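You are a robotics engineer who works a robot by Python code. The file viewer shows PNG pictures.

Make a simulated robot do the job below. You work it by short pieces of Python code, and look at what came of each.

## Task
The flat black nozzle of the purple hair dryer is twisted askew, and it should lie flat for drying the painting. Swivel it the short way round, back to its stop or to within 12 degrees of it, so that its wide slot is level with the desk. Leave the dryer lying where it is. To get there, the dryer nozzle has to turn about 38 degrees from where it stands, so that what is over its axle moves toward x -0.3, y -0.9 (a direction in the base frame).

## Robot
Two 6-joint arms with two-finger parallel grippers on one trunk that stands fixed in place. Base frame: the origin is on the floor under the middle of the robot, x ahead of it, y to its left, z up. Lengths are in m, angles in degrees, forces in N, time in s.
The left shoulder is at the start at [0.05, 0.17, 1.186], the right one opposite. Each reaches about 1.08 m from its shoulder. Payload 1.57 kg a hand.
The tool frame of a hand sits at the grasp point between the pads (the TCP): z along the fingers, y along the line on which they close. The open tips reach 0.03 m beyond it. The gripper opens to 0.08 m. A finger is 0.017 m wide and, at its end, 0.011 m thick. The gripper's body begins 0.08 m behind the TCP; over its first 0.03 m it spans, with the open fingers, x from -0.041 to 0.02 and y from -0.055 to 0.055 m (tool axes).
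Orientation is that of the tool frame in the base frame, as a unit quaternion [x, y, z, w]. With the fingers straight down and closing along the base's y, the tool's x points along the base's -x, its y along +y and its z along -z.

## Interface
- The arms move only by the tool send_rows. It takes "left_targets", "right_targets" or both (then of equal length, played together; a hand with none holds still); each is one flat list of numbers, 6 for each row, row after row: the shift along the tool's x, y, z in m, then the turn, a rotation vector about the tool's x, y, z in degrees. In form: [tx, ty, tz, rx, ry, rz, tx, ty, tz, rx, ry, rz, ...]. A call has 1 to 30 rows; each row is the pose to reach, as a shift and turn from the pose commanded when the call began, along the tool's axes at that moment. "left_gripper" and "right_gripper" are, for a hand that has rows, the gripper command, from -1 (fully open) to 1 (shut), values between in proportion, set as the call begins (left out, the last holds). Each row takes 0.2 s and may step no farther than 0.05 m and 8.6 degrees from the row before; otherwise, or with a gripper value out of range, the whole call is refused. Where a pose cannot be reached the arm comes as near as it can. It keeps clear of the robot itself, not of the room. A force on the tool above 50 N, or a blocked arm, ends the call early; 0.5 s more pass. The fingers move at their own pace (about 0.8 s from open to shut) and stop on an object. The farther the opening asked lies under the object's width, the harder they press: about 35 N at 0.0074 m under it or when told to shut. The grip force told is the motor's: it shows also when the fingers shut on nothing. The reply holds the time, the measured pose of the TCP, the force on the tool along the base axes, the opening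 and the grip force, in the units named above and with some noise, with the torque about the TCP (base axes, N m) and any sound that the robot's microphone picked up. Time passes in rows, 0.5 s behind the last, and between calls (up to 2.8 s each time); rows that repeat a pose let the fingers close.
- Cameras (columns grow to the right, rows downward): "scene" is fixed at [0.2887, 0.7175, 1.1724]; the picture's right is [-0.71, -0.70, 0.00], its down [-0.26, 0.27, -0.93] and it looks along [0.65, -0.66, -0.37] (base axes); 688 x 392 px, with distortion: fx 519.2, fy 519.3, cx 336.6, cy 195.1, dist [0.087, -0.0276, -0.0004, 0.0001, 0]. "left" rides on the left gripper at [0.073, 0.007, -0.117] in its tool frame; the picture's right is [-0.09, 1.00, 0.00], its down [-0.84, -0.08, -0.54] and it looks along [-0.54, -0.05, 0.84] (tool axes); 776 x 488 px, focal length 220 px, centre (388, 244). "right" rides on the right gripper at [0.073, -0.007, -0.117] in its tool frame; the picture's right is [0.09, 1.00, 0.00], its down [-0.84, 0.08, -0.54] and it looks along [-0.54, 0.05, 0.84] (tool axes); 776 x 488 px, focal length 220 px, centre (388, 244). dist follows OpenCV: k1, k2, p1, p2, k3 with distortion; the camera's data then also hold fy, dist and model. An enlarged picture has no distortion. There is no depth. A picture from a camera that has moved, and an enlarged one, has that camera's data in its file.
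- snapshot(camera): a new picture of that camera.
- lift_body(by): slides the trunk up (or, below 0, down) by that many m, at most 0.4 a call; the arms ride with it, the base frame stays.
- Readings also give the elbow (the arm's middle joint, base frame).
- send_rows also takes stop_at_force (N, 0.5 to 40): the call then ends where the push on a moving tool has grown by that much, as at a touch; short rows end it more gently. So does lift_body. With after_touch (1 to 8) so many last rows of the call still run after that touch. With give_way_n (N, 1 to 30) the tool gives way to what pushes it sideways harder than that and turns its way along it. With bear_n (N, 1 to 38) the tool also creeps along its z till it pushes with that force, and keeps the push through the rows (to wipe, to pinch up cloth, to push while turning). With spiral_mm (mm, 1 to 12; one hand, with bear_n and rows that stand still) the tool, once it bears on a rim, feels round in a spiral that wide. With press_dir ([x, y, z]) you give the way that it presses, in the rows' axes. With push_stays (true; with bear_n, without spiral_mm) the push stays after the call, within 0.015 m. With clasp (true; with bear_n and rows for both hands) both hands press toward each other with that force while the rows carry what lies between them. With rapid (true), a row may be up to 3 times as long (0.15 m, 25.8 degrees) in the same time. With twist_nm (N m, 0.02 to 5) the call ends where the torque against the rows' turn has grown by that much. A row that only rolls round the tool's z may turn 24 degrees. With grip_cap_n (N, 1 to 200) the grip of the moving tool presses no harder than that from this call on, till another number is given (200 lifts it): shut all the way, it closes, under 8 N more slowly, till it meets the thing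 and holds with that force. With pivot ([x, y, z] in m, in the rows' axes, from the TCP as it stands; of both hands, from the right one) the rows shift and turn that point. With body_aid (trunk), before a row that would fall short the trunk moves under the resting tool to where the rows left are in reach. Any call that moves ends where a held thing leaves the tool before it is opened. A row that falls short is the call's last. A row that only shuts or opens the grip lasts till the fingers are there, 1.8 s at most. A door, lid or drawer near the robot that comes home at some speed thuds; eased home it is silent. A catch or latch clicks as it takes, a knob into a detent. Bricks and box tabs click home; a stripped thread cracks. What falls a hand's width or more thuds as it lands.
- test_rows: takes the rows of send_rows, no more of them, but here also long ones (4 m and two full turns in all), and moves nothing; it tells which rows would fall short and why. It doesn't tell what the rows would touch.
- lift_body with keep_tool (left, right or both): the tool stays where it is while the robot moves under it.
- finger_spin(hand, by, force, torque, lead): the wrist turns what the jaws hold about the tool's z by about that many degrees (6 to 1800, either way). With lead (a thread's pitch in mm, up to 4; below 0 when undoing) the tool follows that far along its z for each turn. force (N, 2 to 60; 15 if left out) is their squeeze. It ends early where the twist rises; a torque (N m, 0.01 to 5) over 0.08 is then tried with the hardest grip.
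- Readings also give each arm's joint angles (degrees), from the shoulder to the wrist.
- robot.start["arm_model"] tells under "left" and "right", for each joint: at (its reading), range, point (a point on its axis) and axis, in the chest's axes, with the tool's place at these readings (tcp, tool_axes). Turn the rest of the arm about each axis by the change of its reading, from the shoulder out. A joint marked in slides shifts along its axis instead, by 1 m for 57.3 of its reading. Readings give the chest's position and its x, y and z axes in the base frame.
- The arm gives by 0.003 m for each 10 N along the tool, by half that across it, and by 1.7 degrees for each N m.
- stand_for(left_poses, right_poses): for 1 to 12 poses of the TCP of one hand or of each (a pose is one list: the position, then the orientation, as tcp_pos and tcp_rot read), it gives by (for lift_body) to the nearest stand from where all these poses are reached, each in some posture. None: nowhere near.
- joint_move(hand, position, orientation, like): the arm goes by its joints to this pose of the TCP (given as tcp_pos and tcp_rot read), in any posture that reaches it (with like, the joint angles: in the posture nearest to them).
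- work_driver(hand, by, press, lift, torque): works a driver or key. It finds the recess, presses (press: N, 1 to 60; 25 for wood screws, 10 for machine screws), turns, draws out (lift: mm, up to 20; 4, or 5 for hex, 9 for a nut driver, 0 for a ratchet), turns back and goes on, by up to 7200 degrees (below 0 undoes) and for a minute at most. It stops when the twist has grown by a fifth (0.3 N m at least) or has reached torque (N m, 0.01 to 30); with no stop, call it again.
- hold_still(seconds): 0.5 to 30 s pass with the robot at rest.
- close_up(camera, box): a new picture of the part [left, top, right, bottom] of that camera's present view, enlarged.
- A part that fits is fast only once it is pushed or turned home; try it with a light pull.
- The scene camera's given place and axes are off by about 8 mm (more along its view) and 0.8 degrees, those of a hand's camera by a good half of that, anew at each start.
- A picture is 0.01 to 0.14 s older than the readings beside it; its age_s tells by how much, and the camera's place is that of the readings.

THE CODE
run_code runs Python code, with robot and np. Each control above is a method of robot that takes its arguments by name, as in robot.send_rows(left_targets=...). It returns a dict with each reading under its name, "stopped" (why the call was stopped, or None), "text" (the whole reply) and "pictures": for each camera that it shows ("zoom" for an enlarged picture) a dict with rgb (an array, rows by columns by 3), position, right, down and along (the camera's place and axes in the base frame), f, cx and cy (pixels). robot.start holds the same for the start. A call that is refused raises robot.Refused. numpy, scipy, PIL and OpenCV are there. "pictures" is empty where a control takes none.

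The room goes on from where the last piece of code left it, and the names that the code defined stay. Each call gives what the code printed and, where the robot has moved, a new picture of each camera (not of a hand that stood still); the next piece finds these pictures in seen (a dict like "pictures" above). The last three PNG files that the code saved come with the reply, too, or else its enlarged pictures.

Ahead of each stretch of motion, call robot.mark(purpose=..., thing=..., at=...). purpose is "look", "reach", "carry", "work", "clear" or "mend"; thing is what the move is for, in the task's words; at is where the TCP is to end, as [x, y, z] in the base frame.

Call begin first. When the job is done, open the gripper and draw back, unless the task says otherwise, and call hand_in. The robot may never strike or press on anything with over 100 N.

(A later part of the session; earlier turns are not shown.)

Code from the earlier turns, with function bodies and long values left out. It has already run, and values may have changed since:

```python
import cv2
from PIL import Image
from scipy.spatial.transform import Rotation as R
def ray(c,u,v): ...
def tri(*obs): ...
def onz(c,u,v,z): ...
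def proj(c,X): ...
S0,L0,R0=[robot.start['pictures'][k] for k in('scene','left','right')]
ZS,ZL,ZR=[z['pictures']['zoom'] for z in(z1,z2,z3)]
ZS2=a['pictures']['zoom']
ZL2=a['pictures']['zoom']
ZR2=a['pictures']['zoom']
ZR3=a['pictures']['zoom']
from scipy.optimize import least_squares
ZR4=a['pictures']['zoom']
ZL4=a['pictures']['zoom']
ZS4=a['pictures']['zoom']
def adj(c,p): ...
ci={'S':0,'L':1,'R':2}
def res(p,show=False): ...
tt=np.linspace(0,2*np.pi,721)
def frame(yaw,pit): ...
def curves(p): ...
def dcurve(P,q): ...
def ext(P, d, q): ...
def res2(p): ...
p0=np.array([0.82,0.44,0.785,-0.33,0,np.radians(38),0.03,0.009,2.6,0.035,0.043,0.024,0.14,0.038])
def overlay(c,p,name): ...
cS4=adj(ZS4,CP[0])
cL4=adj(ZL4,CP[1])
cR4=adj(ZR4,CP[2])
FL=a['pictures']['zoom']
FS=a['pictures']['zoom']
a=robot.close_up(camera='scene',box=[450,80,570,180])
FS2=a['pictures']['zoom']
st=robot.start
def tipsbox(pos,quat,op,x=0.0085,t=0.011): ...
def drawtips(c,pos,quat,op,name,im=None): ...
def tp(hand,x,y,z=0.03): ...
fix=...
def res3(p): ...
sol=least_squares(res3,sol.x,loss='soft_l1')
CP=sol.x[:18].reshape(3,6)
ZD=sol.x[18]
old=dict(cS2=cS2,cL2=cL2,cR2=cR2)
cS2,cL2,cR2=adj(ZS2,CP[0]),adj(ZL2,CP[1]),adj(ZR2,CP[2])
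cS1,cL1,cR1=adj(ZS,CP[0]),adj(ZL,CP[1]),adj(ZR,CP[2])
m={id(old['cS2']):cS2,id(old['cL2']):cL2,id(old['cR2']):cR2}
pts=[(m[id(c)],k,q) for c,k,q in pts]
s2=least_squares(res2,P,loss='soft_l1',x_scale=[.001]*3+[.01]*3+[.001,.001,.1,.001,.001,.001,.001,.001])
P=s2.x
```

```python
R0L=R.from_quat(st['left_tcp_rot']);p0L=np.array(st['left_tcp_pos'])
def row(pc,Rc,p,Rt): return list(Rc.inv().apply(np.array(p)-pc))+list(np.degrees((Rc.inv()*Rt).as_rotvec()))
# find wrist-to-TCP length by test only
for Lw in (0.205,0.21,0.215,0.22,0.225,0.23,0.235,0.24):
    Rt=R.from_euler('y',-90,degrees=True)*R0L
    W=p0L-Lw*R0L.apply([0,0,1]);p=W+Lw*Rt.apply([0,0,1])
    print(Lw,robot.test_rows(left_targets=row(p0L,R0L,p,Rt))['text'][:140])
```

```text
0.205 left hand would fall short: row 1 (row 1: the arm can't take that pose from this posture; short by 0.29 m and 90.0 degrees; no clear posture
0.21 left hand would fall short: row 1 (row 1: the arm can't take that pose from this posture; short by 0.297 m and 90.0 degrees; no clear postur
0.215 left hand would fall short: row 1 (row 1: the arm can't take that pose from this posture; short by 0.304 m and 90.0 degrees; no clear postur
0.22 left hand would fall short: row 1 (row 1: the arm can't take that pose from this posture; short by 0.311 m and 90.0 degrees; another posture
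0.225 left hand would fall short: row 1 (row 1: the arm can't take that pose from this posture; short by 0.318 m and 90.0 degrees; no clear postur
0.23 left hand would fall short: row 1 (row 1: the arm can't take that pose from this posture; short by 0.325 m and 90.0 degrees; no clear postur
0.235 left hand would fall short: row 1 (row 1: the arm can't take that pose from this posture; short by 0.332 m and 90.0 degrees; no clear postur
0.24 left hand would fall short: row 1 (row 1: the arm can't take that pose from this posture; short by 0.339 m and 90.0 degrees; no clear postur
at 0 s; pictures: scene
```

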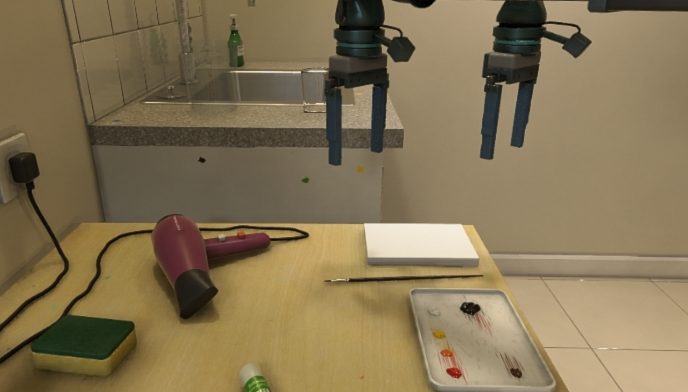

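```python
from scipy.optimize import brentq
from scipy.spatial.transform import Slerp
LW=0.22
def toolR(p,al,ph):
    u,l,w=frame(p[3],p[4]);al,ph=np.radians([al,ph])
    g=np.cos(al)*l-np.sin(al)*w;n=np.sin(al)*l+np.cos(al)*w
    z=np.cos(ph)*u-np.sin(ph)*n
    return R.from_matrix(np.c_[np.cross(g,z),g,z])
def poseE(p,al,ph,sE,dE):
    u,l,w=frame(p[3],p[4]);a=np.radians(al);n=np.sin(a)*l+np.cos(a)*w
    Rt=toolR(p,al,ph);return p[:3]+sE*u-dE*n-0.03*Rt.apply([0,0,1]),Rt
def wrist(p,Rt): return p-LW*Rt.apply([0,0,1])
def lowest(p,Rt,op):
    return min((p+Rt.apply([x,s*y,z]))[2] for x in(-.0085,.0085) for s in(-1,1) for y,z in[(op/2,.03),(op/2+.011,.03),(op/2+.016,0)])-ZD
pg,Rg=poseE(P,19,58,0.029,0.003);ZW=wrist(pg,Rg)[2]
print(pg,Rg.as_quat(),wrist(pg,Rg),lowest(pg,Rg,.07),lowest(pg,Rg,.053))
ph=brentq(lambda ph:wrist(*poseE(P,19,ph,-0.015,-0.028))[2]-ZW,20,85)
pp,Rp=poseE(P,19,ph,-0.015,-0.028);print('pre',ph,pp,wrist(pp,Rp),lowest(pp,Rp,.07),'cam',pp+Rp.apply([.073,.007,-.117]))
W0=wrist(p0L,R0L);Wp=wrist(pp,Rp);DZ=Wp[2]-W0[2];print('lift',DZ)
def ease(n):
    t=np.arange(1,n+1)/n;return t*t*(3-2*t)
def wpath(pc,Rc,W1,R1,n):
    W0=wrist(pc,Rc);sl=Slerp([0,1],R.concatenate([Rc,R1]));out=[]
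    for t in ease(n):
        Rt=sl(min(t,1));W=W0+(np.array(W1)-W0)*t;out.append((W+LW*Rt.apply([0,0,1]),Rt))
    return out
def rows(pc,Rc,path): return [float(v) for p,Rt in path for v in row(pc,Rc,p,Rt)]
def steps(pc,Rc,path):
    q=[(pc,Rc)]+path
    return max(np.linalg.norm(a[0]-b[0]) for a,b in zip(q,q[1:])),max(np.degrees((a[1].inv()*b[1]).magnitude()) for a,b in zip(q,q[1:]))
N=13
pathL=wpath(p0L,R0L,[Wp[0],Wp[1],W0[2]],Rp,N)
p0R=np.array(st['right_tcp_pos']);R0R=R.from_quat(st['right_tcp_rot']);W0R=wrist(p0R,R0R)
pathR=wpath(p0R,R0R,[0.54,-0.12,W0R[2]],R0R,N)
print(steps(p0L,R0L,pathL),steps(p0R,R0R,pathR))
print(robot.test_rows(left_targets=rows(p0L,R0L,pathL),right_targets=rows(p0R,R0R,pathR))['text'])
# whole job, tested at the present trunk height
up=np.array([0,0,-DZ])
def turnpath(p,pg,Rg,al0,als,ZW,sc=0.019):
    u,_,_=frame(p[3],p[4]);C=p[:3]+sc*u;out=[]
    for al in als:
        Q=R.from_rotvec(u*np.radians(al0-al));p1=C+Q.apply(pg-C);R1=Q*Rg;g=R1.apply([0,1,0])
        def f(d):
            Q2=R.from_rotvec(g*d);return C+Q2.apply(p1-C),Q2*R1
        d=brentq(lambda d:wrist(*f(d))[2]-ZW,-.3,.3);out.append(f(d))
    return out
tpth=turnpath(P,pg,Rg,19,np.linspace(19,-19,9)[1:],ZW)
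for (p,Rt) in tpth: print(p,wrist(p,Rt),Rt.apply([0,1,0]),round(lowest(p,Rt,.053),4))
allp=pathL+[(p+up,Rt) for p,Rt in wpath(pp,Rp,wrist(pg,Rg),Rg,5)+tpth]
print(robot.test_rows(left_targets=rows(p0L,R0L,allp))['text'])
cR3=adj(ZR3,CP[2]);print('desk edge',onz(cR3,97,280,ZD),onz(cR3,405,0,ZD),onz(cR4,490,0,ZD))
```

```text
[0.8574 0.4271 0.7944] [ 0.1246  0.9244 -0.2142  0.2901] [0.7512 0.5301 0.9572] 0.0030957721912340253 0.005846957480926118
pre 49.309907977598705 [0.8133 0.4528 0.8159] [0.6816 0.5582 0.9572] 0.02659722322425362 cam [0.6933 0.5175 0.8381]
lift -0.22656994973394573
(np.float64(0.0335417665867707), np.float64(5.9700895409896155)) (np.float64(0.01844655404836276), np.float64(0.0))
every row is in reach
[0.856  0.4256 0.7947] [0.7385 0.5159 0.9572] [ 0.3545  0.9024 -0.2447] 0.0088
[0.8549 0.4241 0.7948] [0.7282 0.5014 0.9572] [ 0.3521  0.9215 -0.1641] 0.0117
[0.854  0.4224 0.7949] [0.72   0.4866 0.9572] [ 0.3473  0.9341 -0.0823] 0.0148
[0.8533 0.4208 0.795 ] [0.7136 0.4713 0.9572] [0.34   0.9404 0.    ] 0.0179
[0.8528 0.419  0.7949] [0.7088 0.4554 0.9572] [0.3305 0.9402 0.0823] 0.0148
[0.8524 0.4172 0.7948] [0.7056 0.4388 0.9572] [0.3186 0.9336 0.1641] 0.0117
[0.8523 0.4153 0.7947] [0.7042 0.4211 0.9572] [0.3046 0.9205 0.2447] 0.0088
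[0.8524 0.4133 0.7944] [0.7049 0.4021 0.9572] [0.2885 0.9011 0.3237] 0.0058
every row is in reach
desk edge [ 0.7351 -0.0865  0.7492] [0.5699 0.0695 0.7492] [0.4685 0.1784 0.7492]
at 0 s; pictures: scene
```

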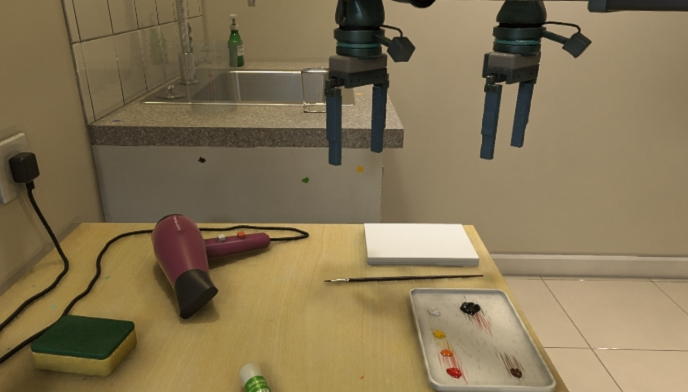

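```python
robot.mark(purpose='reach',thing='dryer nozzle',at=[float(v) for v in pp])
r=robot.send_rows(left_targets=rows(p0L,R0L,pathL),right_targets=rows(p0R,R0R,pathR),left_gripper=-0.75)
print(r['text'])
pm=np.array(r['left_tcp_pos']);Rm=R.from_quat(r['left_tcp_rot'])
print('err',pm-pathL[-1][0],np.degrees((Rm*Rp.inv()).as_rotvec()))
rA=r
if r['stopped'] is None and np.linalg.norm(pm-pathL[-1][0])<0.01:
    r=robot.lift_body(by=float(pp[2]-pm[2]));print(r['text'])
```

```text
time: 3.8
left_tcp_pos: [0.8127, 0.4518, 1.0425]
left_tcp_rot: [0.108, 0.9, -0.223, 0.36]
left_wrist_force: [0.2, -0.5, 0.0]
left_torque: [0.02, -0.03, -0.03]
left_opening: 0.07
left_grasp_force: 0.1
left_joint angles: [31.6, 0.0, 8.8, 10.5, 48.3, -75.0, -52.1]
left_elbow: [0.5952, 0.505, 1.1839]
right_tcp_pos: [0.5384, -0.1212, 0.9647]
right_tcp_rot: [0.0, 1.0, -0.001, -0.001]
right_wrist_force: [0.7, -0.4, 0.8]
right_torque: [-0.02, -0.01, 0.02]
right_opening: 0.08
right_grasp_force: 0.0
right_joint angles: [-5.7, 0.0, 2.6, 2.6, 0.0, -90.0, 5.6]
right_elbow: [0.4392, -0.1307, 1.1848]
left joints allow a turn about the tool's z of: [120.0, -220.0]
right joints allow a turn about the tool's z of: [160.0, -170.0]
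trunk travel left (down, up): [-0.691, 0.279]
chest position: [0.0034, 0.001, 1.1849]
chest axes: [[1.0, 0.0, -0.0012], [0.0, 1.0, -0.0006], [0.0012, 0.0006, 1.0]]
err [-0.0006 -0.001   0.    ] [-0.0042 -0.067   0.0198]
time: 6.8
left_tcp_pos: [0.8124, 0.4513, 0.8166]
left_tcp_rot: [0.109, 0.9, -0.223, 0.359]
left_wrist_force: [0.2, -0.4, -0.6]
left_torque: [0.02, 0.02, 0.0]
left_opening: 0.07
left_grasp_force: 0.1
left_joint angles: [31.5, 0.0, 8.8, 10.5, 48.2, -75.0, -52.0]
left_elbow: [0.594, 0.5044, 0.958]
right_tcp_pos: [0.5391, -0.1221, 0.738]
right_tcp_rot: [0.0, 1.0, -0.001, -0.001]
right_wrist_force: [-0.4, -0.4, -0.1]
right_torque: [0.02, 0.01, 0.02]
right_opening: 0.08
right_grasp_force: 0.0
right_joint angles: [-5.6, 0.0, 2.6, 2.6, 0.0, -90.0, 5.5]
right_elbow: [0.4433, -0.1308, 0.959]
trunk travel left (down, up): [-0.464, 0.506]
chest position: [0.0013, 0.0, 0.9594]
chest axes: [[1.0, 0.0, -0.0012], [0.0, 1.0, -0.0006], [0.0012, 0.0006, 1.0]]
at 7 s; pictures: scene, right, left
```

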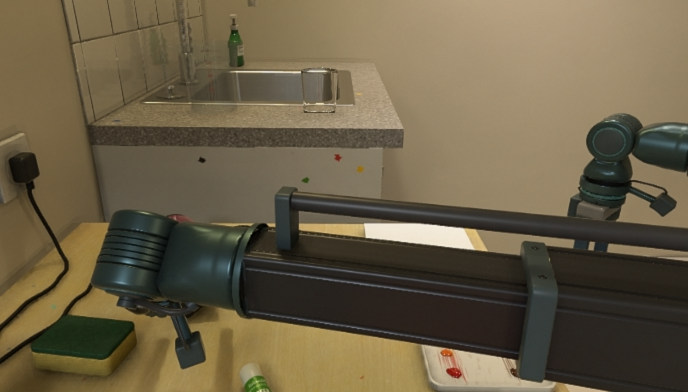

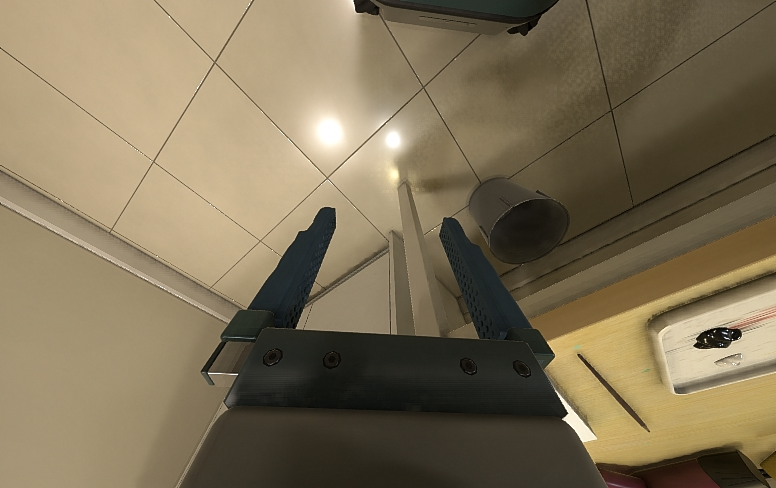

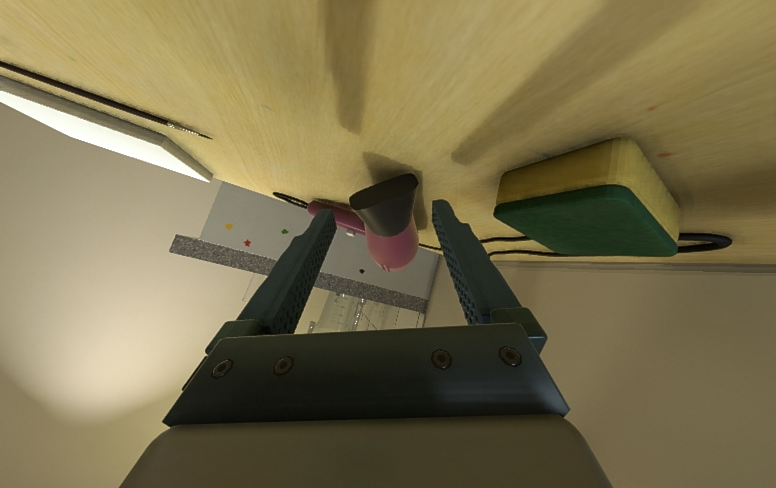

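```python
rB=r
def camR(c): return np.c_[c['right'],c['down'],c['along']]
def tomount(c0,cp): M=camR(c0);return np.r_[M.T@cp[:3],M.T@cp[3:]]
def adjm(c,mp): M=camR(c);return adj(c,np.r_[M@mp[:3],M@mp[3:]])
MPL=tomount(L0,CP[1]);MPR=tomount(R0,CP[2])
L1=seen['left'];print({k:v for k,v in L1.items() if k!='rgb'})
print(np.array(rB['left_tcp_pos'])+R.from_quat(rB['left_tcp_rot']).apply([.073,.007,-.117]))
a=robot.close_up(camera='left',box=[295,150,475,280]); N1=a['pictures']['zoom']
a=robot.close_up(camera='left',box=[335,160,435,245]); N2=a['pictures']['zoom']
Image.fromarray(N2['rgb']).save('n2.png')
Image.fromarray(N1['rgb']).save('n1raw.png')
overlay(adjm(N1,MPL),P,'n1.png')
drawtips(adjm(N1,MPL),rB['left_tcp_pos'],rB['left_tcp_rot'],0.07,'n1.png',np.array(Image.open('n1.png')))
```

```text
{'position': array([0.6912, 0.5165, 0.8387]), 'right': array([ 0.4195,  0.87  , -0.2588]), 'down': array([0.251 , 0.1628, 0.9542]), 'along': array([ 0.8723, -0.4653, -0.1501]), 'f': 220.3, 'cx': 388.0, 'cy': 244.0, 'age_s': 0.032}
[0.6926 0.5162 0.8389]
at 7 s; pictures: n2.png, n1raw.png, n1.png
```

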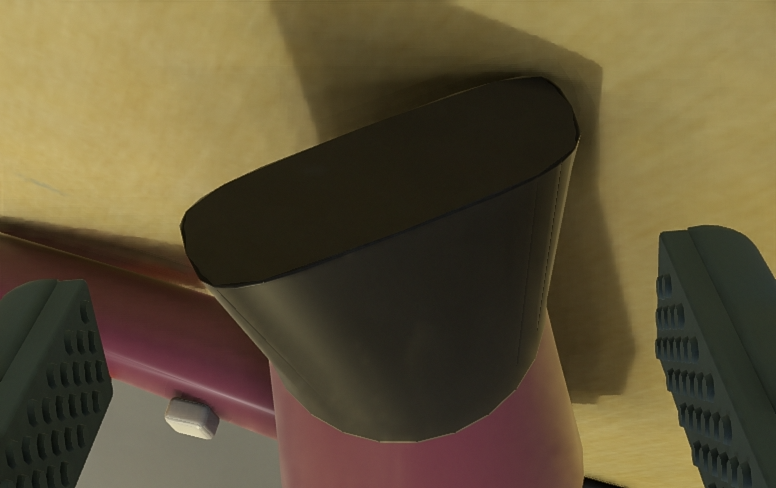

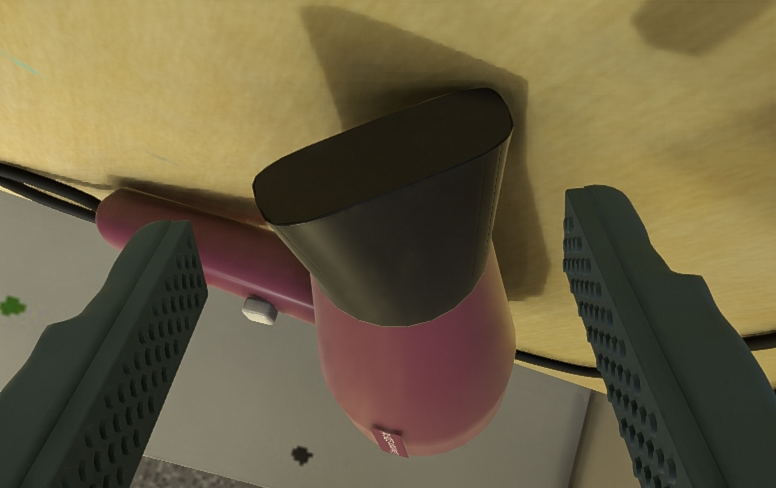

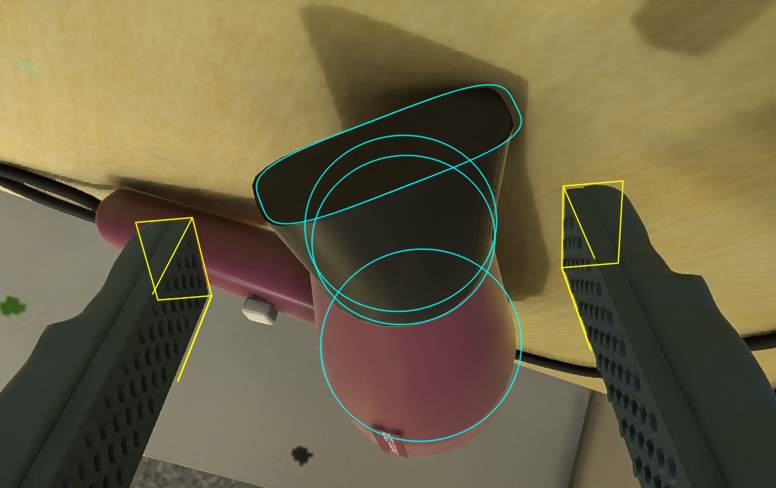

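```python
cN2=adjm(N2,MPL)
tipN=[(181,228),(185,210),(200,197),(240,177),(350,133),(470,90),(515,78),(540,76),(553,81),(568,100),(578,125),(579,145),(570,158),(540,180),(420,226),(300,272),(255,286),(218,288),(204,282),(186,255)]
seamN=[(285,392),(310,417),(345,434),(380,441),(418,441),(456,432),(490,414),(518,389),(535,358)]
def res4(p):
    C=curves(p);r=list(res2(p))
    for k,qs in(('tip',tipN),('seam',seamN)):
        Q=proj(cN2,C[k]);r+=[dcurve(Q,np.array(q))/cN2['f']/0.002 for q in qs]
    return np.array(r)
s4=least_squares(res4,P,loss='soft_l1',x_scale=[.001]*3+[.01]*3+[.001,.001,.1,.001,.001,.001,.001,.001]);P0=P;P=s4.x
print(P,np.degrees(P[3:6]),s4.fun[-29:].round(1))
pc=np.array(rB['left_tcp_pos']);Rc=R.from_quat(rB['left_tcp_rot']);ZW=wrist(pc,Rc)[2]
ph=brentq(lambda ph:wrist(*poseE(P,19,ph,0.029,0.003))[2]-ZW,20,85)
pg,Rg=poseE(P,19,ph,0.029,0.003);print(ph,pg,lowest(pg,Rg,.07))
path=wpath(pc,Rc,wrist(pg,Rg),Rg,8)
print([round(lowest(p,Rt,.07),4) for p,Rt in path]);print(robot.test_rows(left_targets=rows(pc,Rc,path))['text'])
assert np.linalg.norm(P[:3]-P0[:3])<0.004 and lowest(pg,Rg,.07)>0.002
robot.mark(purpose='reach',thing='dryer nozzle',at=[float(v) for v in pg])
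r=robot.send_rows(left_targets=rows(pc,Rc,path),stop_at_force=4);print(r['text']);rC=r
print('err',np.array(r['left_tcp_pos'])-pg)
a=robot.close_up(camera='left',box=[295,140,475,280]); N3=a['pictures']['zoom']
Image.fromarray(N3['rgb']).save('n3raw.png')
overlay(adjm(N3,MPL),P,'n3.png')
```

```text
[ 0.8445  0.4232  0.7727 -0.3486  0.1082  0.6417  0.0297  0.009   4.2359
  0.0343  0.0448  0.0251  0.1424  0.0388] [-19.9746   6.1978  36.7648] [0.2 1.1 0.8 0.  0.  0.4 0.4 0.2 0.6 0.5 1.2 0.5 0.2 1.3 0.  0.3 0.6 0.1
 0.  1.2 2.2 2.2 1.2 0.3 0.1 0.2 0.4 0.7 0. ]
58.009911224115136 [0.8571 0.4264 0.7952] 0.003907242698947377
[np.float64(0.0262), np.float64(0.0234), np.float64(0.0195), np.float64(0.0151), np.float64(0.0109), np.float64(0.0073), np.float64(0.0048), np.float64(0.0039)]
every row is in reach
time: 9.7
left_tcp_pos: [0.8567, 0.428, 0.7969]
left_tcp_rot: [0.126, 0.924, -0.216, 0.29]
left_wrist_force: [0.1, 0.3, 0.0]
left_torque: [-0.02, -0.01, 0.01]
left_opening: 0.07
left_grasp_force: 0.0
left_joint angles: [27.2, 0.0, 10.2, 11.9, 40.9, -77.6, -47.3]
left_elbow: [0.6616, 0.4836, 0.9579]
right_tcp_pos: [0.5395, -0.1216, 0.7387]
right_tcp_rot: [0.0, 1.0, -0.001, -0.001]
right_wrist_force: [0.2, 0.7, 1.2]
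right_torque: [0.0, 0.03, -0.02]
right_opening: 0.08
right_grasp_force: 0.0
right_joint angles: [-5.6, 0.0, 2.6, 2.6, 0.0, -90.0, 5.5]
right_elbow: [0.438, -0.132, 0.9575]
left joints allow a turn about the tool's z of: [120.0, -220.0]
trunk travel left (down, up): [-0.464, 0.506]
chest position: [0.0011, -0.0009, 0.9586]
chest axes: [[1.0, 0.0, -0.0013], [0.0, 1.0, -0.0006], [0.0013, 0.0006, 1.0]]
err [-0.0004  0.0016  0.0017]
at 10 s; pictures: scene, left, n3raw.png, n3.png
```

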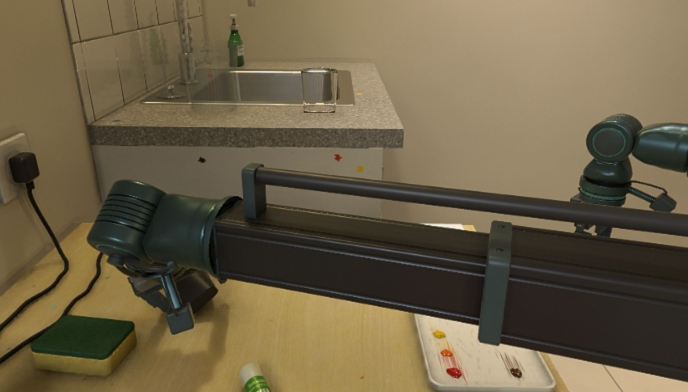

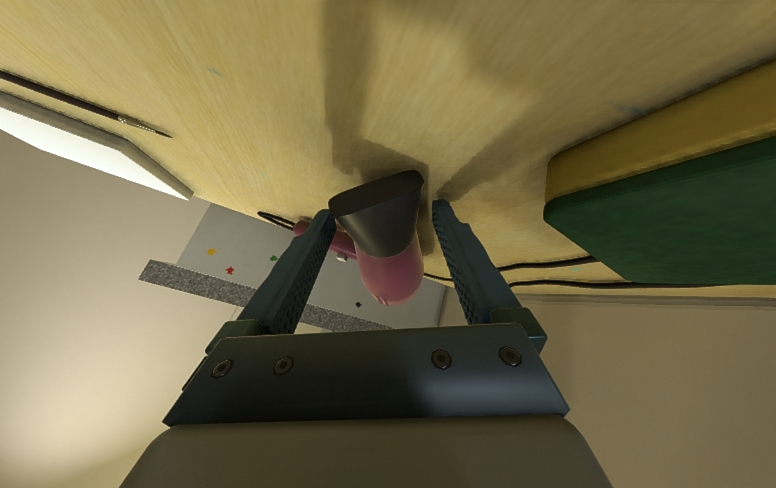

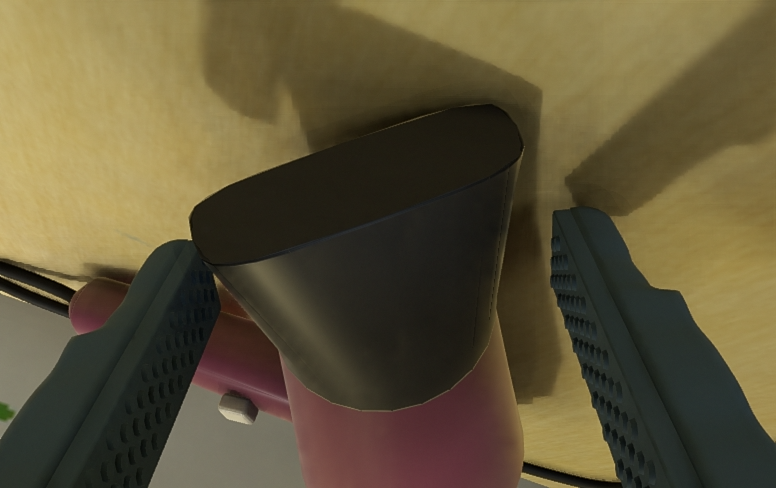

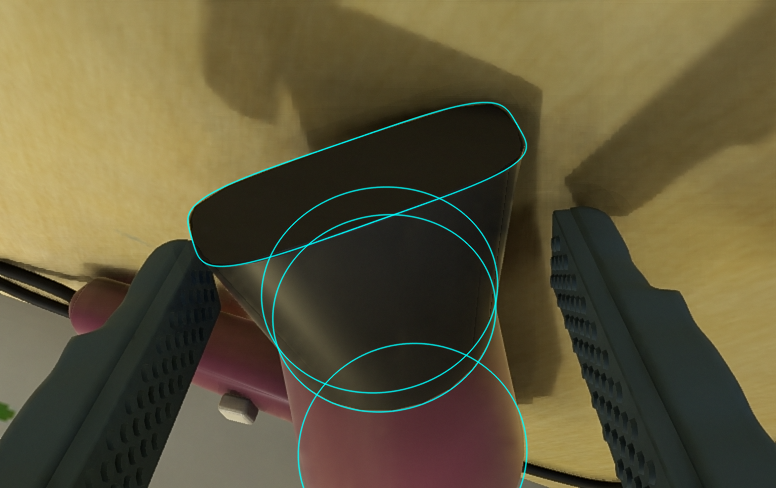

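```python
def tcp_from_cam(c,Rt): return np.array(c['position'])-Rt.apply([.073,.007,-.117])
Rc=R.from_quat(rC['left_tcp_rot'])
pc=(np.array(rC['left_tcp_pos'])+tcp_from_cam(N3,Rc)+tcp_from_cam(seen['left'],Rc))/3
print(rC['left_tcp_pos'],tcp_from_cam(N3,Rc),tcp_from_cam(seen['left'],Rc),pg)
ZW=wrist(pc,Rc)[2]
ph=brentq(lambda ph:wrist(*poseE(P,19,ph,0.029,0.003))[2]-ZW,20,85)
pg,Rg=poseE(P,19,ph,0.029,0.003);print(ph,pg-pc,lowest(pg,Rg,.07))
path=wpath(pc,Rc,wrist(pg,Rg),Rg,2);path+= [path[-1]]*4
r=robot.send_rows(left_targets=rows(pc,Rc,path),left_gripper=1,grip_cap_n=25);print(r['text']);rD=r
a=robot.close_up(camera='left',box=[295,140,475,280]); N4=a['pictures']['zoom']
Image.fromarray(N4['rgb']).save('n4raw.png')
overlay(adjm(N4,MPL),P,'n4.png')
```

```text
[0.8567, 0.428, 0.7969] [0.8567 0.4274 0.795 ] [0.8567 0.4274 0.795 ] [0.8571 0.4264 0.7952]
58.05015468667824 [ 0.0004 -0.0012 -0.0004] 0.003911662206205868
time: 11.5
left_tcp_pos: [0.8583, 0.426, 0.7948]
left_tcp_rot: [0.124, 0.925, -0.212, 0.291]
left_wrist_force: [-0.6, 2.8, 3.5]
left_mean force: [0.16, 0.0, 0.41]
left_torque: [0.36, 0.02, -0.09]
left_opening: 0.0572
left_grasp_force: 20.1
left_joint angles: [27.1, 0.0, 10.2, 11.9, 40.7, -77.2, -47.2]
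left_elbow: [0.6599, 0.4828, 0.9588]
right_tcp_pos: [0.5396, -0.1216, 0.7387]
right_tcp_rot: [0.0, 1.0, 0.0, -0.001]
right_wrist_force: [0.2, -0.9, 0.4]
right_mean force: [0.18, -0.01, -0.01]
right_torque: [-0.01, -0.01, -0.04]
right_opening: 0.08
right_grasp_force: 0.0
right_joint angles: [-5.6, 0.0, 2.6, 2.6, 0.0, -90.0, 5.5]
right_elbow: [0.438, -0.132, 0.9575]
left joints allow a turn about the tool's z of: [120.0, -220.0]
trunk travel left (down, up): [-0.464, 0.506]
chest position: [0.001, -0.001, 0.9587]
chest axes: [[1.0, 0.0, -0.0013], [0.0, 1.0, -0.0005], [0.0013, 0.0005, 1.0]]
at 12 s; pictures: scene, left, n4raw.png, n4.png
```

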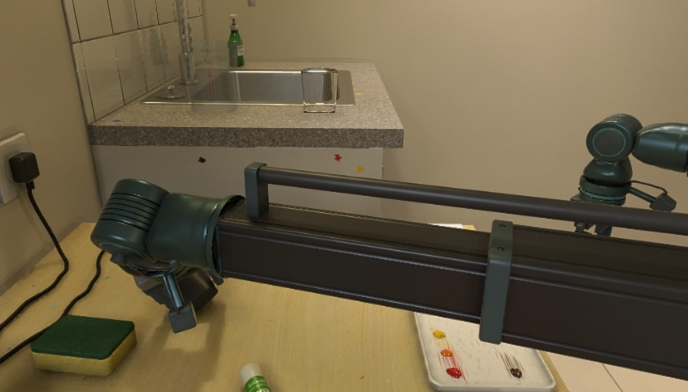

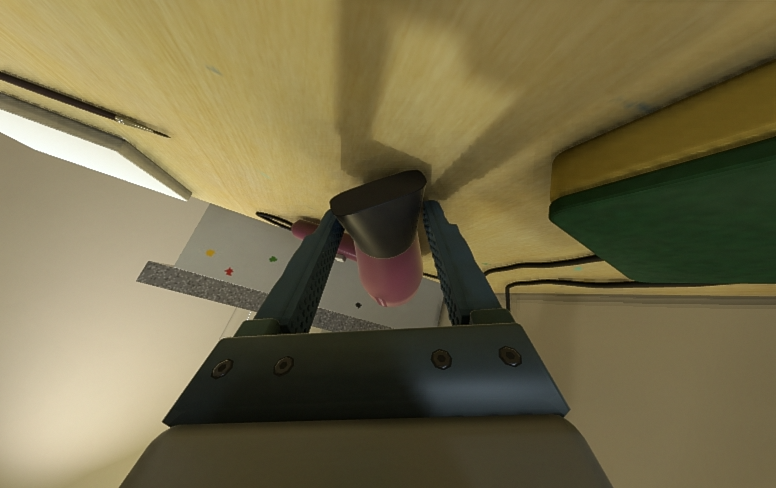

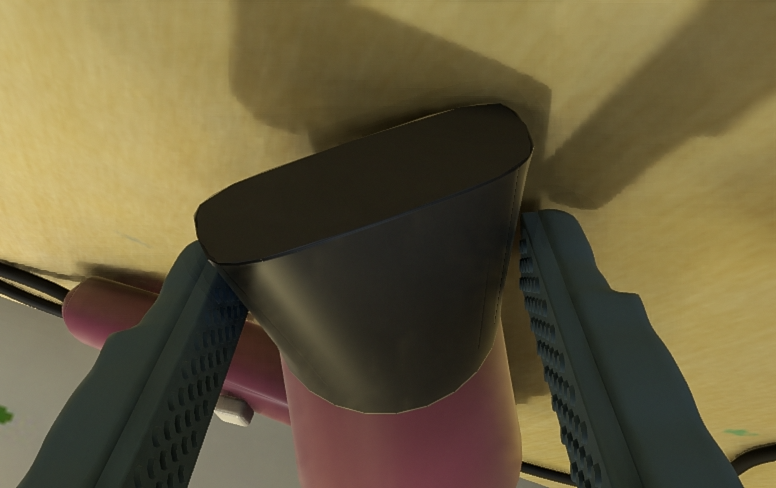

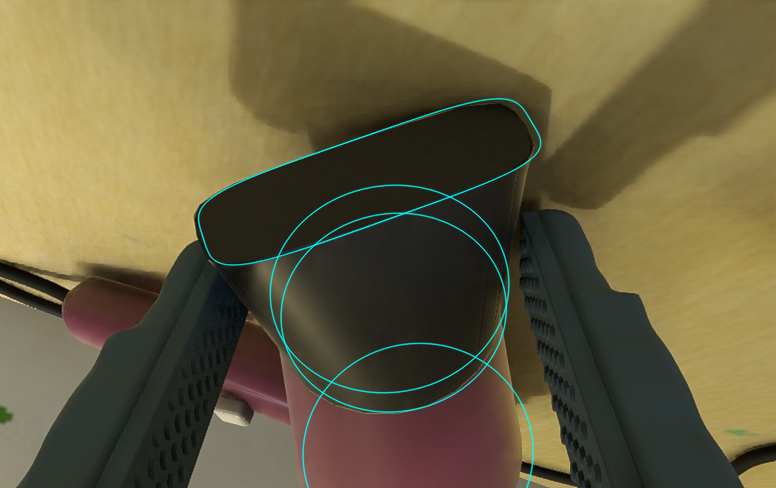

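```python
pcmd,Rcmd=pg,Rg
als=19-14*ease(7)
path=turnpath(P,pg,Rg,19,als,ZW)
print(robot.test_rows(left_targets=rows(pcmd,Rcmd,path))['text'])
robot.mark(purpose='work',thing='dryer nozzle',at=[float(v) for v in turnpath(P,pg,Rg,19,[-19],ZW)[0][0]])
r=robot.send_rows(left_targets=rows(pcmd,Rcmd,path),stop_at_force=15);print(r['text']);rE=r
pcmd,Rcmd=path[-1];print('err',np.array(r['left_tcp_pos'])-pcmd,np.degrees((R.from_quat(r['left_tcp_rot'])*Rcmd.inv()).as_rotvec()))
a=robot.close_up(camera='left',box=[275,140,495,320]); N5=a['pictures']['zoom']
Image.fromarray(N5['rgb']).save('n5raw.png')
P5=P.copy();P5[5]-=np.radians(14)
overlay(adjm(N5,MPL),P5,'n5.png')
```

```text
every row is in reach
time: 16.2
left_tcp_pos: [0.8543, 0.4209, 0.795]
left_tcp_rot: [0.147, 0.921, -0.103, 0.346]
left_wrist_force: [-0.1, 0.5, 1.7]
left_torque: [0.04, -0.12, -0.22]
left_opening: 0.0566
left_grasp_force: 18.9
left_joint angles: [25.2, 0.0, 8.9, 10.6, 35.2, -64.7, -51.4]
left_elbow: [0.63, 0.4423, 0.962]
right_tcp_pos: [0.5396, -0.1216, 0.7386]
right_tcp_rot: [0.0, 1.0, 0.0, -0.001]
right_wrist_force: [0.4, 0.6, 0.2]
right_torque: [0.02, 0.0, 0.01]
right_opening: 0.08
right_grasp_force: 0.0
right_joint angles: [-5.6, 0.0, 2.6, 2.6, 0.0, -90.0, 5.5]
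right_elbow: [0.438, -0.132, 0.9575]
left joints allow a turn about the tool's z of: [120.0, -220.0]
trunk travel left (down, up): [-0.464, 0.506]
chest position: [0.0011, -0.001, 0.9586]
chest axes: [[1.0, 0.0, -0.0014], [0.0, 1.0, -0.0005], [0.0014, 0.0005, 1.0]]
err [ 0.0006 -0.001  -0.0008] [-0.0339  0.1307  0.4267]
at 16 s; pictures: scene, left, n5raw.png, n5.png
```

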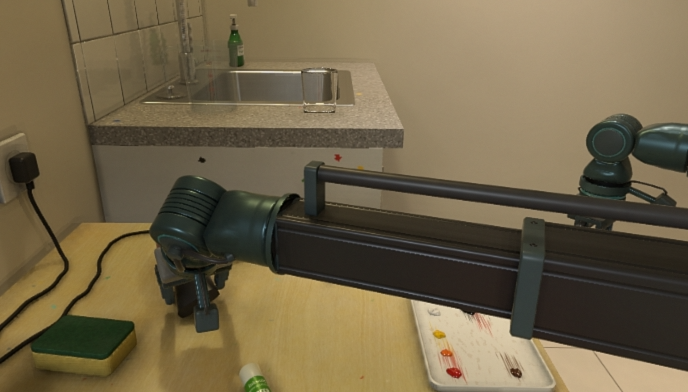

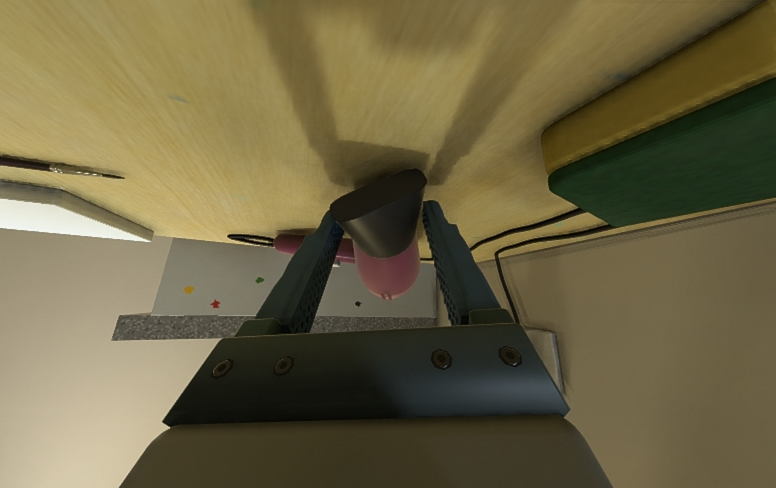

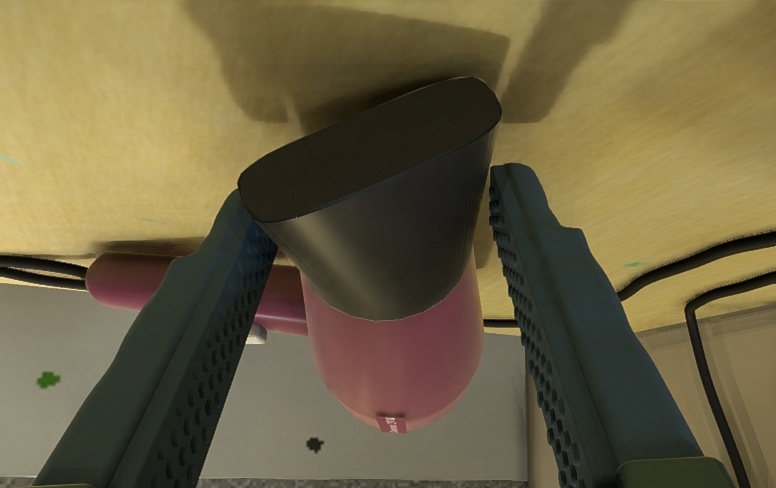

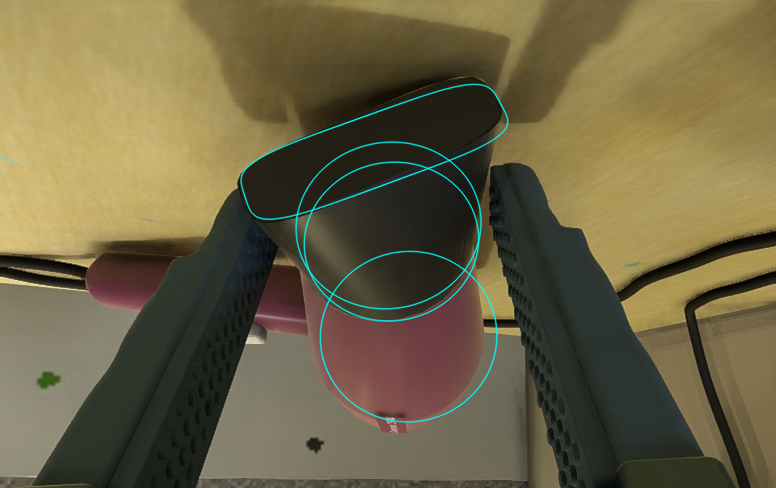

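```python
a=robot.close_up(camera='left',box=[320,155,440,275]); N6=a['pictures']['zoom']
Image.fromarray(N6['rgb']).save('n6raw.png')
def fitstate(c,tip,seam,p_init,extra=None):
    def f(q):
        p=p_init.copy();p[:6]=q;C=curves(p);r=[]
        for k,qs in(('tip',tip),('seam',seam)):
            Q=proj(c,C[k]);r+=[dcurve(Q,np.array(x))/c['f']/0.002 for x in qs]
        r+=list((q[:3]-p_init[:3])/0.003)+list((q[3:5]-p_init[3:5])/np.radians(2))
        if extra is not None:r+=extra(C)
        return np.array(r)
    s=least_squares(f,p_init[:6],loss='soft_l1',x_scale=[.001]*3+[.01]*3);p=p_init.copy();p[:6]=s.x
    print(p[:3],np.degrees(p[3:6]),'rms',np.sqrt((s.fun**2).mean()).round(2));return p
cN5=adjm(N5,MPL)
tip5=[(238,186),(243,173),(262,158),(300,139),(370,110),(430,85),(455,77),(472,76),(486,85),(497,99),(501,115),(495,128),(470,146),(400,178),(330,207),(290,220),(265,223),(252,215),(243,200)]
seam5=[(315,288),(335,307),(358,317),(385,321),(415,315),(443,299),(461,279)]
P5b=fitstate(cN5,tip5,seam5,P5,lambda C:[ext(proj(cN5,C['fat']),(1,0),(484,340))/cN5['f']/0.002])
overlay(cN5,P5b,'n5.png')
```

```text
[0.8431 0.4235 0.773 ] [-21.9791   6.1552  27.4894] rms 0.8
at 19 s; pictures: n6raw.png, n5.png
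```

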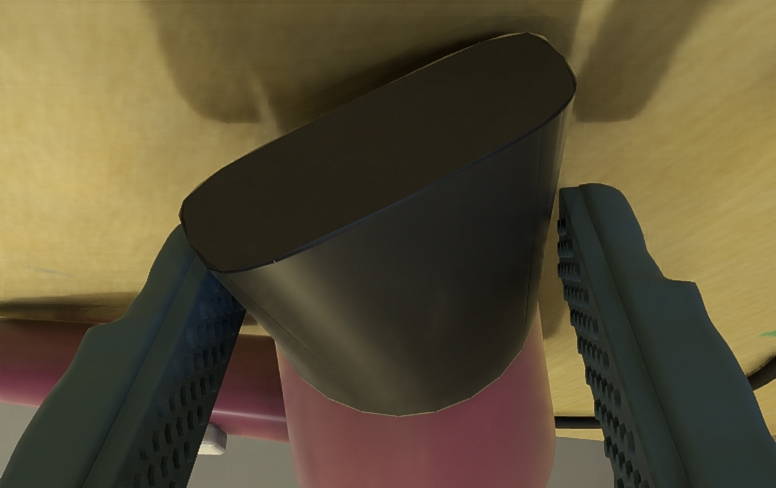

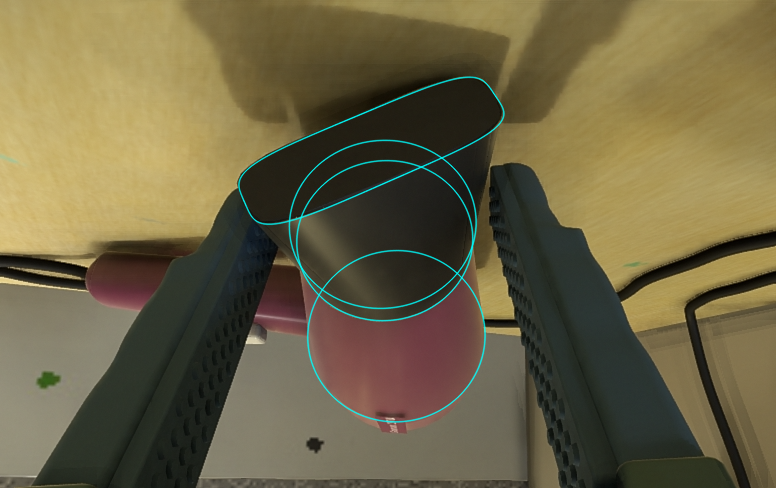

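```python
cN6=adjm(N6,MPL)
tip6=[(180,215),(188,196),(215,172),(280,140),(400,82),(480,43),(505,35),(528,33),(548,42),(566,62),(577,85),(573,101),(545,124),(480,160),(350,228),(275,261),(240,272),(218,272),(203,262),(187,237)]
seam6=[(300,372),(330,397),(362,410),(398,416),(436,411),(472,397),(503,374)]
P6=fitstate(cN6,tip6,seam6,P5b)
cN4=adjm(N4,MPL)
tip4=[(195,218),(200,203),(228,185),(280,162),(380,127),(450,108),(480,103),(500,104),(515,112),(527,128),(533,148),(527,160),(500,178),(420,210),(320,245),(260,262),(225,266),(210,260),(198,240)]
seam4=[(303,390),(330,405),(365,413),(400,413),(435,404),(465,386),(486,362)]
P4=fitstate(cN4,tip4,seam4,P)
for al in(-10,-19,-22,-25,-28):
    (p,Rt),=turnpath(P,pg,Rg,19,[al],ZW);print(al,lowest(p,Rt,.057).round(4),lowest(p,Rt,.064).round(4))
```

```text
[0.8404 0.4246 0.7725] [-21.0563   6.6884  30.6143] rms 0.47
[0.8444 0.4225 0.7732] [-21.0321   7.3164  37.3703] rms 1.01
-10 0.0119 0.0113
-19 0.006 0.0049
-22 0.0041 0.0028
-25 0.0023 0.0008
-28 0.0005 -0.0011
at 19 s; pictures: none, as the robot has not moved
```

```python
path=[(pcmd,Rcmd)]+turnpath(P,pg,Rg,19,5+14*ease(4),ZW)
robot.mark(purpose='mend',thing='dryer nozzle',at=[float(v) for v in pg])
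r=robot.send_rows(left_targets=rows(pcmd,Rcmd,path),left_gripper=-0.7);print(r['text']);rF=r
pcmd,Rcmd=path[-1];print('err',np.array(r['left_tcp_pos'])-pcmd,np.degrees((R.from_quat(r['left_tcp_rot'])*Rcmd.inv()).as_rotvec()))
a=robot.close_up(camera='left',box=[285,150,475,315]); N7=a['pictures']['zoom']
Image.fromarray(N7['rgb']).save('n7raw.png')
overlay(adjm(N7,MPL),P6,'n7.png')
```

```text
time: 21.1
left_tcp_pos: [0.8557, 0.4247, 0.7944]
left_tcp_rot: [0.124, 0.925, -0.215, 0.289]
left_wrist_force: [0.3, 0.7, 0.2]
left_torque: [0.03, 0.01, 0.0]
left_opening: 0.0679
left_grasp_force: 0.0
left_joint angles: [27.1, 0.0, 10.2, 11.9, 40.7, -77.5, -47.2]
left_elbow: [0.6596, 0.4836, 0.9582]
right_tcp_pos: [0.5396, -0.1216, 0.7387]
right_tcp_rot: [0.0, 1.0, 0.0, -0.001]
right_wrist_force: [0.7, -0.5, 0.5]
right_torque: [-0.02, 0.0, -0.01]
right_opening: 0.08
right_grasp_force: 0.1
right_joint angles: [-5.6, 0.0, 2.6, 2.6, 0.0, -90.0, 5.5]
right_elbow: [0.438, -0.132, 0.9575]
left joints allow a turn about the tool's z of: [120.0, -220.0]
trunk travel left (down, up): [-0.464, 0.506]
chest position: [0.0011, -0.0009, 0.9586]
chest axes: [[1.0, 0.0, -0.0014], [0.0, 1.0, -0.0006], [0.0014, 0.0006, 1.0]]
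err [-0.0014 -0.0017 -0.0009] [-0.0934  0.1194  0.127 ]
at 21 s; pictures: scene, left, n7raw.png, n7.png
```

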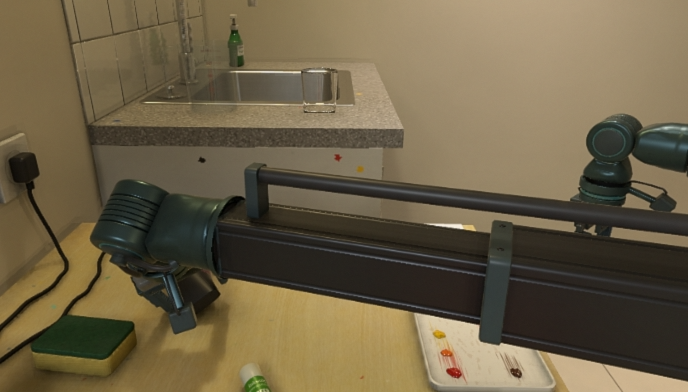

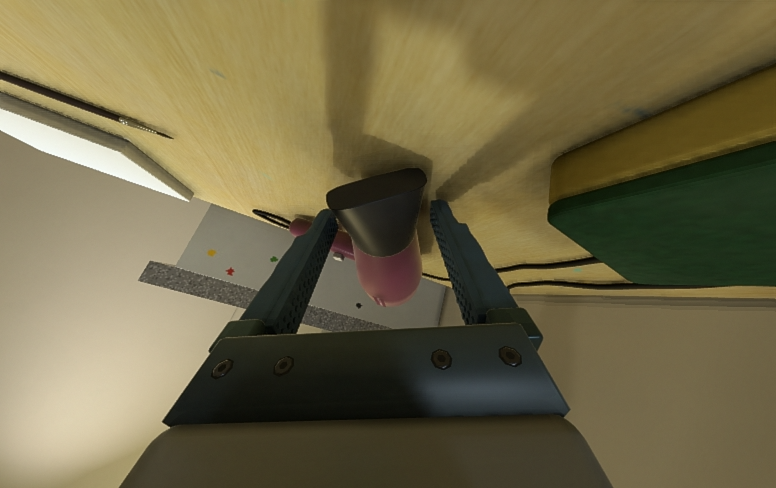

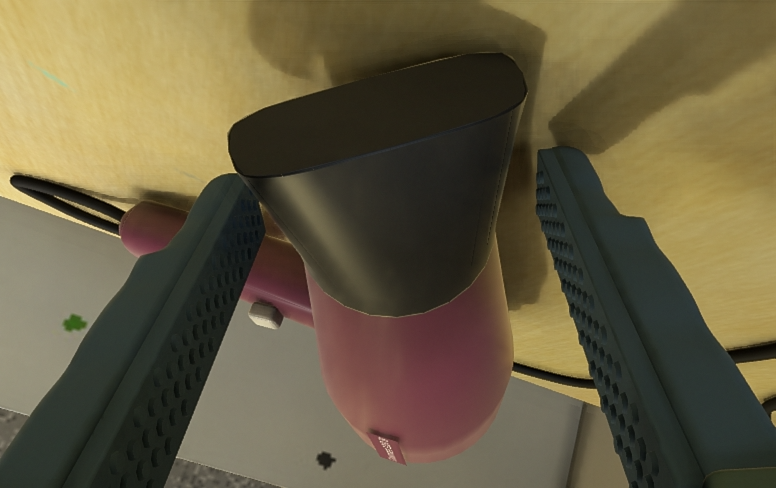

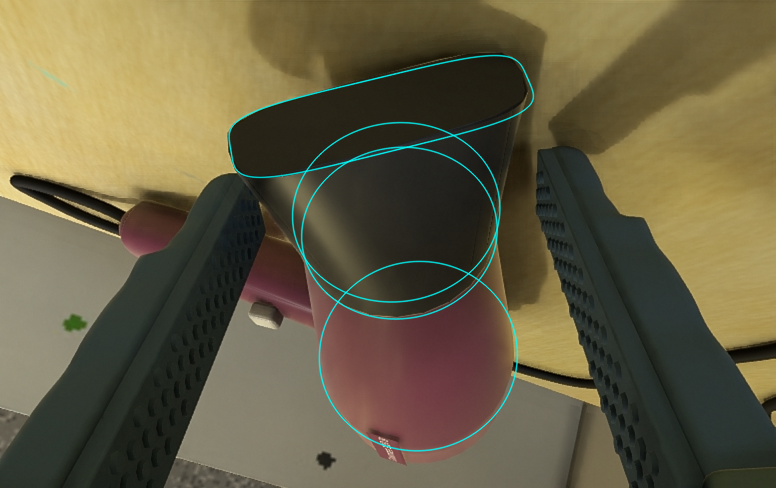

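```python
cN7=adjm(N7,MPL)
tip7=[(228,138),(234,123),(260,109),(310,92),(400,68),(460,55),(485,52),(502,53),(514,62),(524,80),(527,96),(519,107),(490,120),(420,140),(340,163),(290,175),(255,178),(240,174),(231,156)]
seam7=[(322,287),(345,304),(370,314),(397,316),(425,312),(450,302),(472,285),(487,263)]
P7=fitstate(cN7,tip7,seam7,P6,lambda C:[ext(proj(cN7,C['fat']),(1,0),(514,350))/cN7['f']/0.002,ext(proj(cN7,C['fat']),(-1,0),(319,356))/cN7['f']/0.002])
Rc=R.from_quat(rF['left_tcp_rot'])
pc=(np.array(rF['left_tcp_pos'])+tcp_from_cam(N7,Rc)+tcp_from_cam(seen['left'],Rc)+pcmd)/4
ZW=wrist(pc,Rcmd)[2];print(pc,pcmd,ZW)
A0=20
ph=brentq(lambda ph:wrist(*poseE(P7,A0,ph,0.033,0.003))[2]-ZW,20,85)
pg,Rg=poseE(P7,A0,ph,0.033,0.003);print(ph,pg-pc,np.degrees((Rg*Rcmd.inv()).as_rotvec()),lowest(pg,Rg,.068))
inc=np.array([2.5,5,6.5,6.5,5.5,4,3,2,2,1.5,1.5,1])
tpath=turnpath(P7,pg,Rg,A0,A0-np.cumsum(inc),ZW,sc=0.023)
print(steps(pg,Rg,tpath),[lowest(p,Rt,.066).round(4) for p,Rt in tpath])
cpath=wpath(pc,Rcmd,wrist(pg,Rg),Rg,2)
print(robot.test_rows(left_targets=rows(pc,Rcmd,cpath+tpath))['text'])
```

```text
[0.8408 0.4236 0.7719] [-20.956    6.6779  32.1465] rms 0.67
[0.8566 0.4255 0.7945] [0.8571 0.4264 0.7953] 0.957369129955547
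58.75342758803317 [0.0008 0.     0.0006] [-0.8424  0.5095 -1.3268] 0.003488740106135979
(np.float64(0.002582344978916529), np.float64(6.641918220775387)) [np.float64(0.0056), np.float64(0.0092), np.float64(0.0141), np.float64(0.0183), np.float64(0.0141), np.float64(0.0111), np.float64(0.0089), np.float64(0.0074), np.float64(0.006), np.float64(0.0049), np.float64(0.0038), np.float64(0.0031)]
every row is in reach
at 21 s; pictures: scene
```

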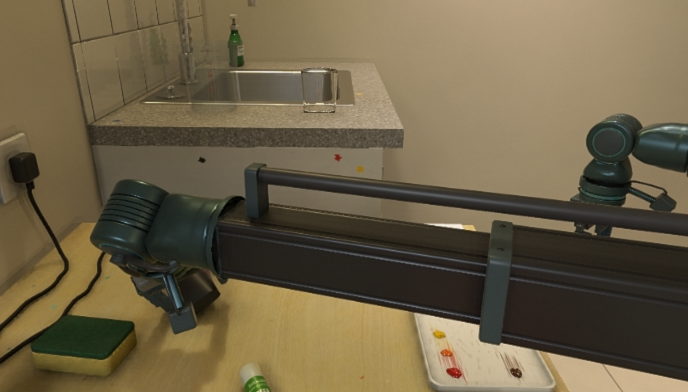

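```python
robot.mark(purpose='work',thing='dryer nozzle',at=[float(v) for v in tpath[8][0]])
r1=robot.send_rows(left_targets=rows(pc,Rcmd,cpath+[cpath[-1]]*3),left_gripper=1,grip_cap_n=11)
if r1['left_grasp_force']<6:
    print('waiting',r1['left_opening'],r1['left_grasp_force']);r1=robot.send_rows(left_targets=[0]*6,left_gripper=1)
r2=robot.send_rows(left_targets=rows(pg,Rg,tpath),twist_nm=0.25)
r3=robot.send_rows(left_targets=[0]*6,left_gripper=-0.68)
u7,l7,w7=frame(P7[3],P7[4])
for r in(r1,r2,r3):
    g=R.from_quat(r['left_tcp_rot']).apply([0,1,0])
    print(r['time'],r['stopped'],'alpha',np.degrees(np.arctan2(-g@w7,g@l7)).round(1),r['left_tcp_pos'],r['left_wrist_force'],r['left_torque'],'about axle',np.dot(r['left_torque'],u7).round(3),r['left_opening'],r['left_grasp_force'])
print(r2['text'])
a=robot.close_up(camera='left',box=[285,140,475,315]); N8=a['pictures']['zoom']
Image.fromarray(N8['rgb']).save('n8raw.png')
P8=P7.copy();P8[5]=0
overlay(adjm(N8,MPL),P8,'n8.png')
if r2['pictures']: Image.fromarray(r2['pictures']['left']['rgb']).save('held.png')
```

```text
22.4 None alpha 19.8 [0.8573, 0.4262, 0.7949] [0.1, 0.6, 0.4] [0.01, 0.0, 0.0] about axle 0.009 0.0567 9.4
25.7 None alpha -20.6 [0.8532, 0.4108, 0.7956] [0.7, -1.7, 1.5] [-0.26, -0.04, 0.14] about axle -0.211 0.0562 8.8
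26.5 None alpha -21.0 [0.8531, 0.4106, 0.7959] [0.0, 0.3, -0.2] [0.02, -0.01, -0.02] about axle 0.02 0.0675 0.1
time: 25.7
left_tcp_pos: [0.8532, 0.4108, 0.7956]
left_tcp_rot: [0.204, 0.91, 0.115, 0.342]
left_wrist_force: [0.7, -1.7, 1.5]
left_torque: [-0.26, -0.04, 0.14]
left_opening: 0.0562
left_grasp_force: 8.8
left_joint angles: [19.0, 0.0, 7.6, 9.2, 11.6, -49.0, -48.5]
left_elbow: [0.6107, 0.3633, 0.9608]
right_tcp_pos: [0.5396, -0.1217, 0.7387]
right_tcp_rot: [0.0, 1.0, 0.0, -0.001]
right_wrist_force: [-0.8, 0.8, 1.1]
right_torque: [-0.01, 0.0, 0.01]
right_opening: 0.08
right_grasp_force: 0.0
right_joint angles: [-5.6, 0.0, 2.6, 2.6, 0.0, -90.0, 5.5]
right_elbow: [0.438, -0.132, 0.9575]
left joints allow a turn about the tool's z of: [120.0, -220.0]
trunk travel left (down, up): [-0.464, 0.506]
chest position: [0.001, -0.0012, 0.9586]
chest axes: [[1.0, 0.0, -0.0012], [0.0, 1.0, -0.0004], [0.0012, 0.0004, 1.0]]
at 27 s; pictures: scene, left, n8raw.png, n8.png
```

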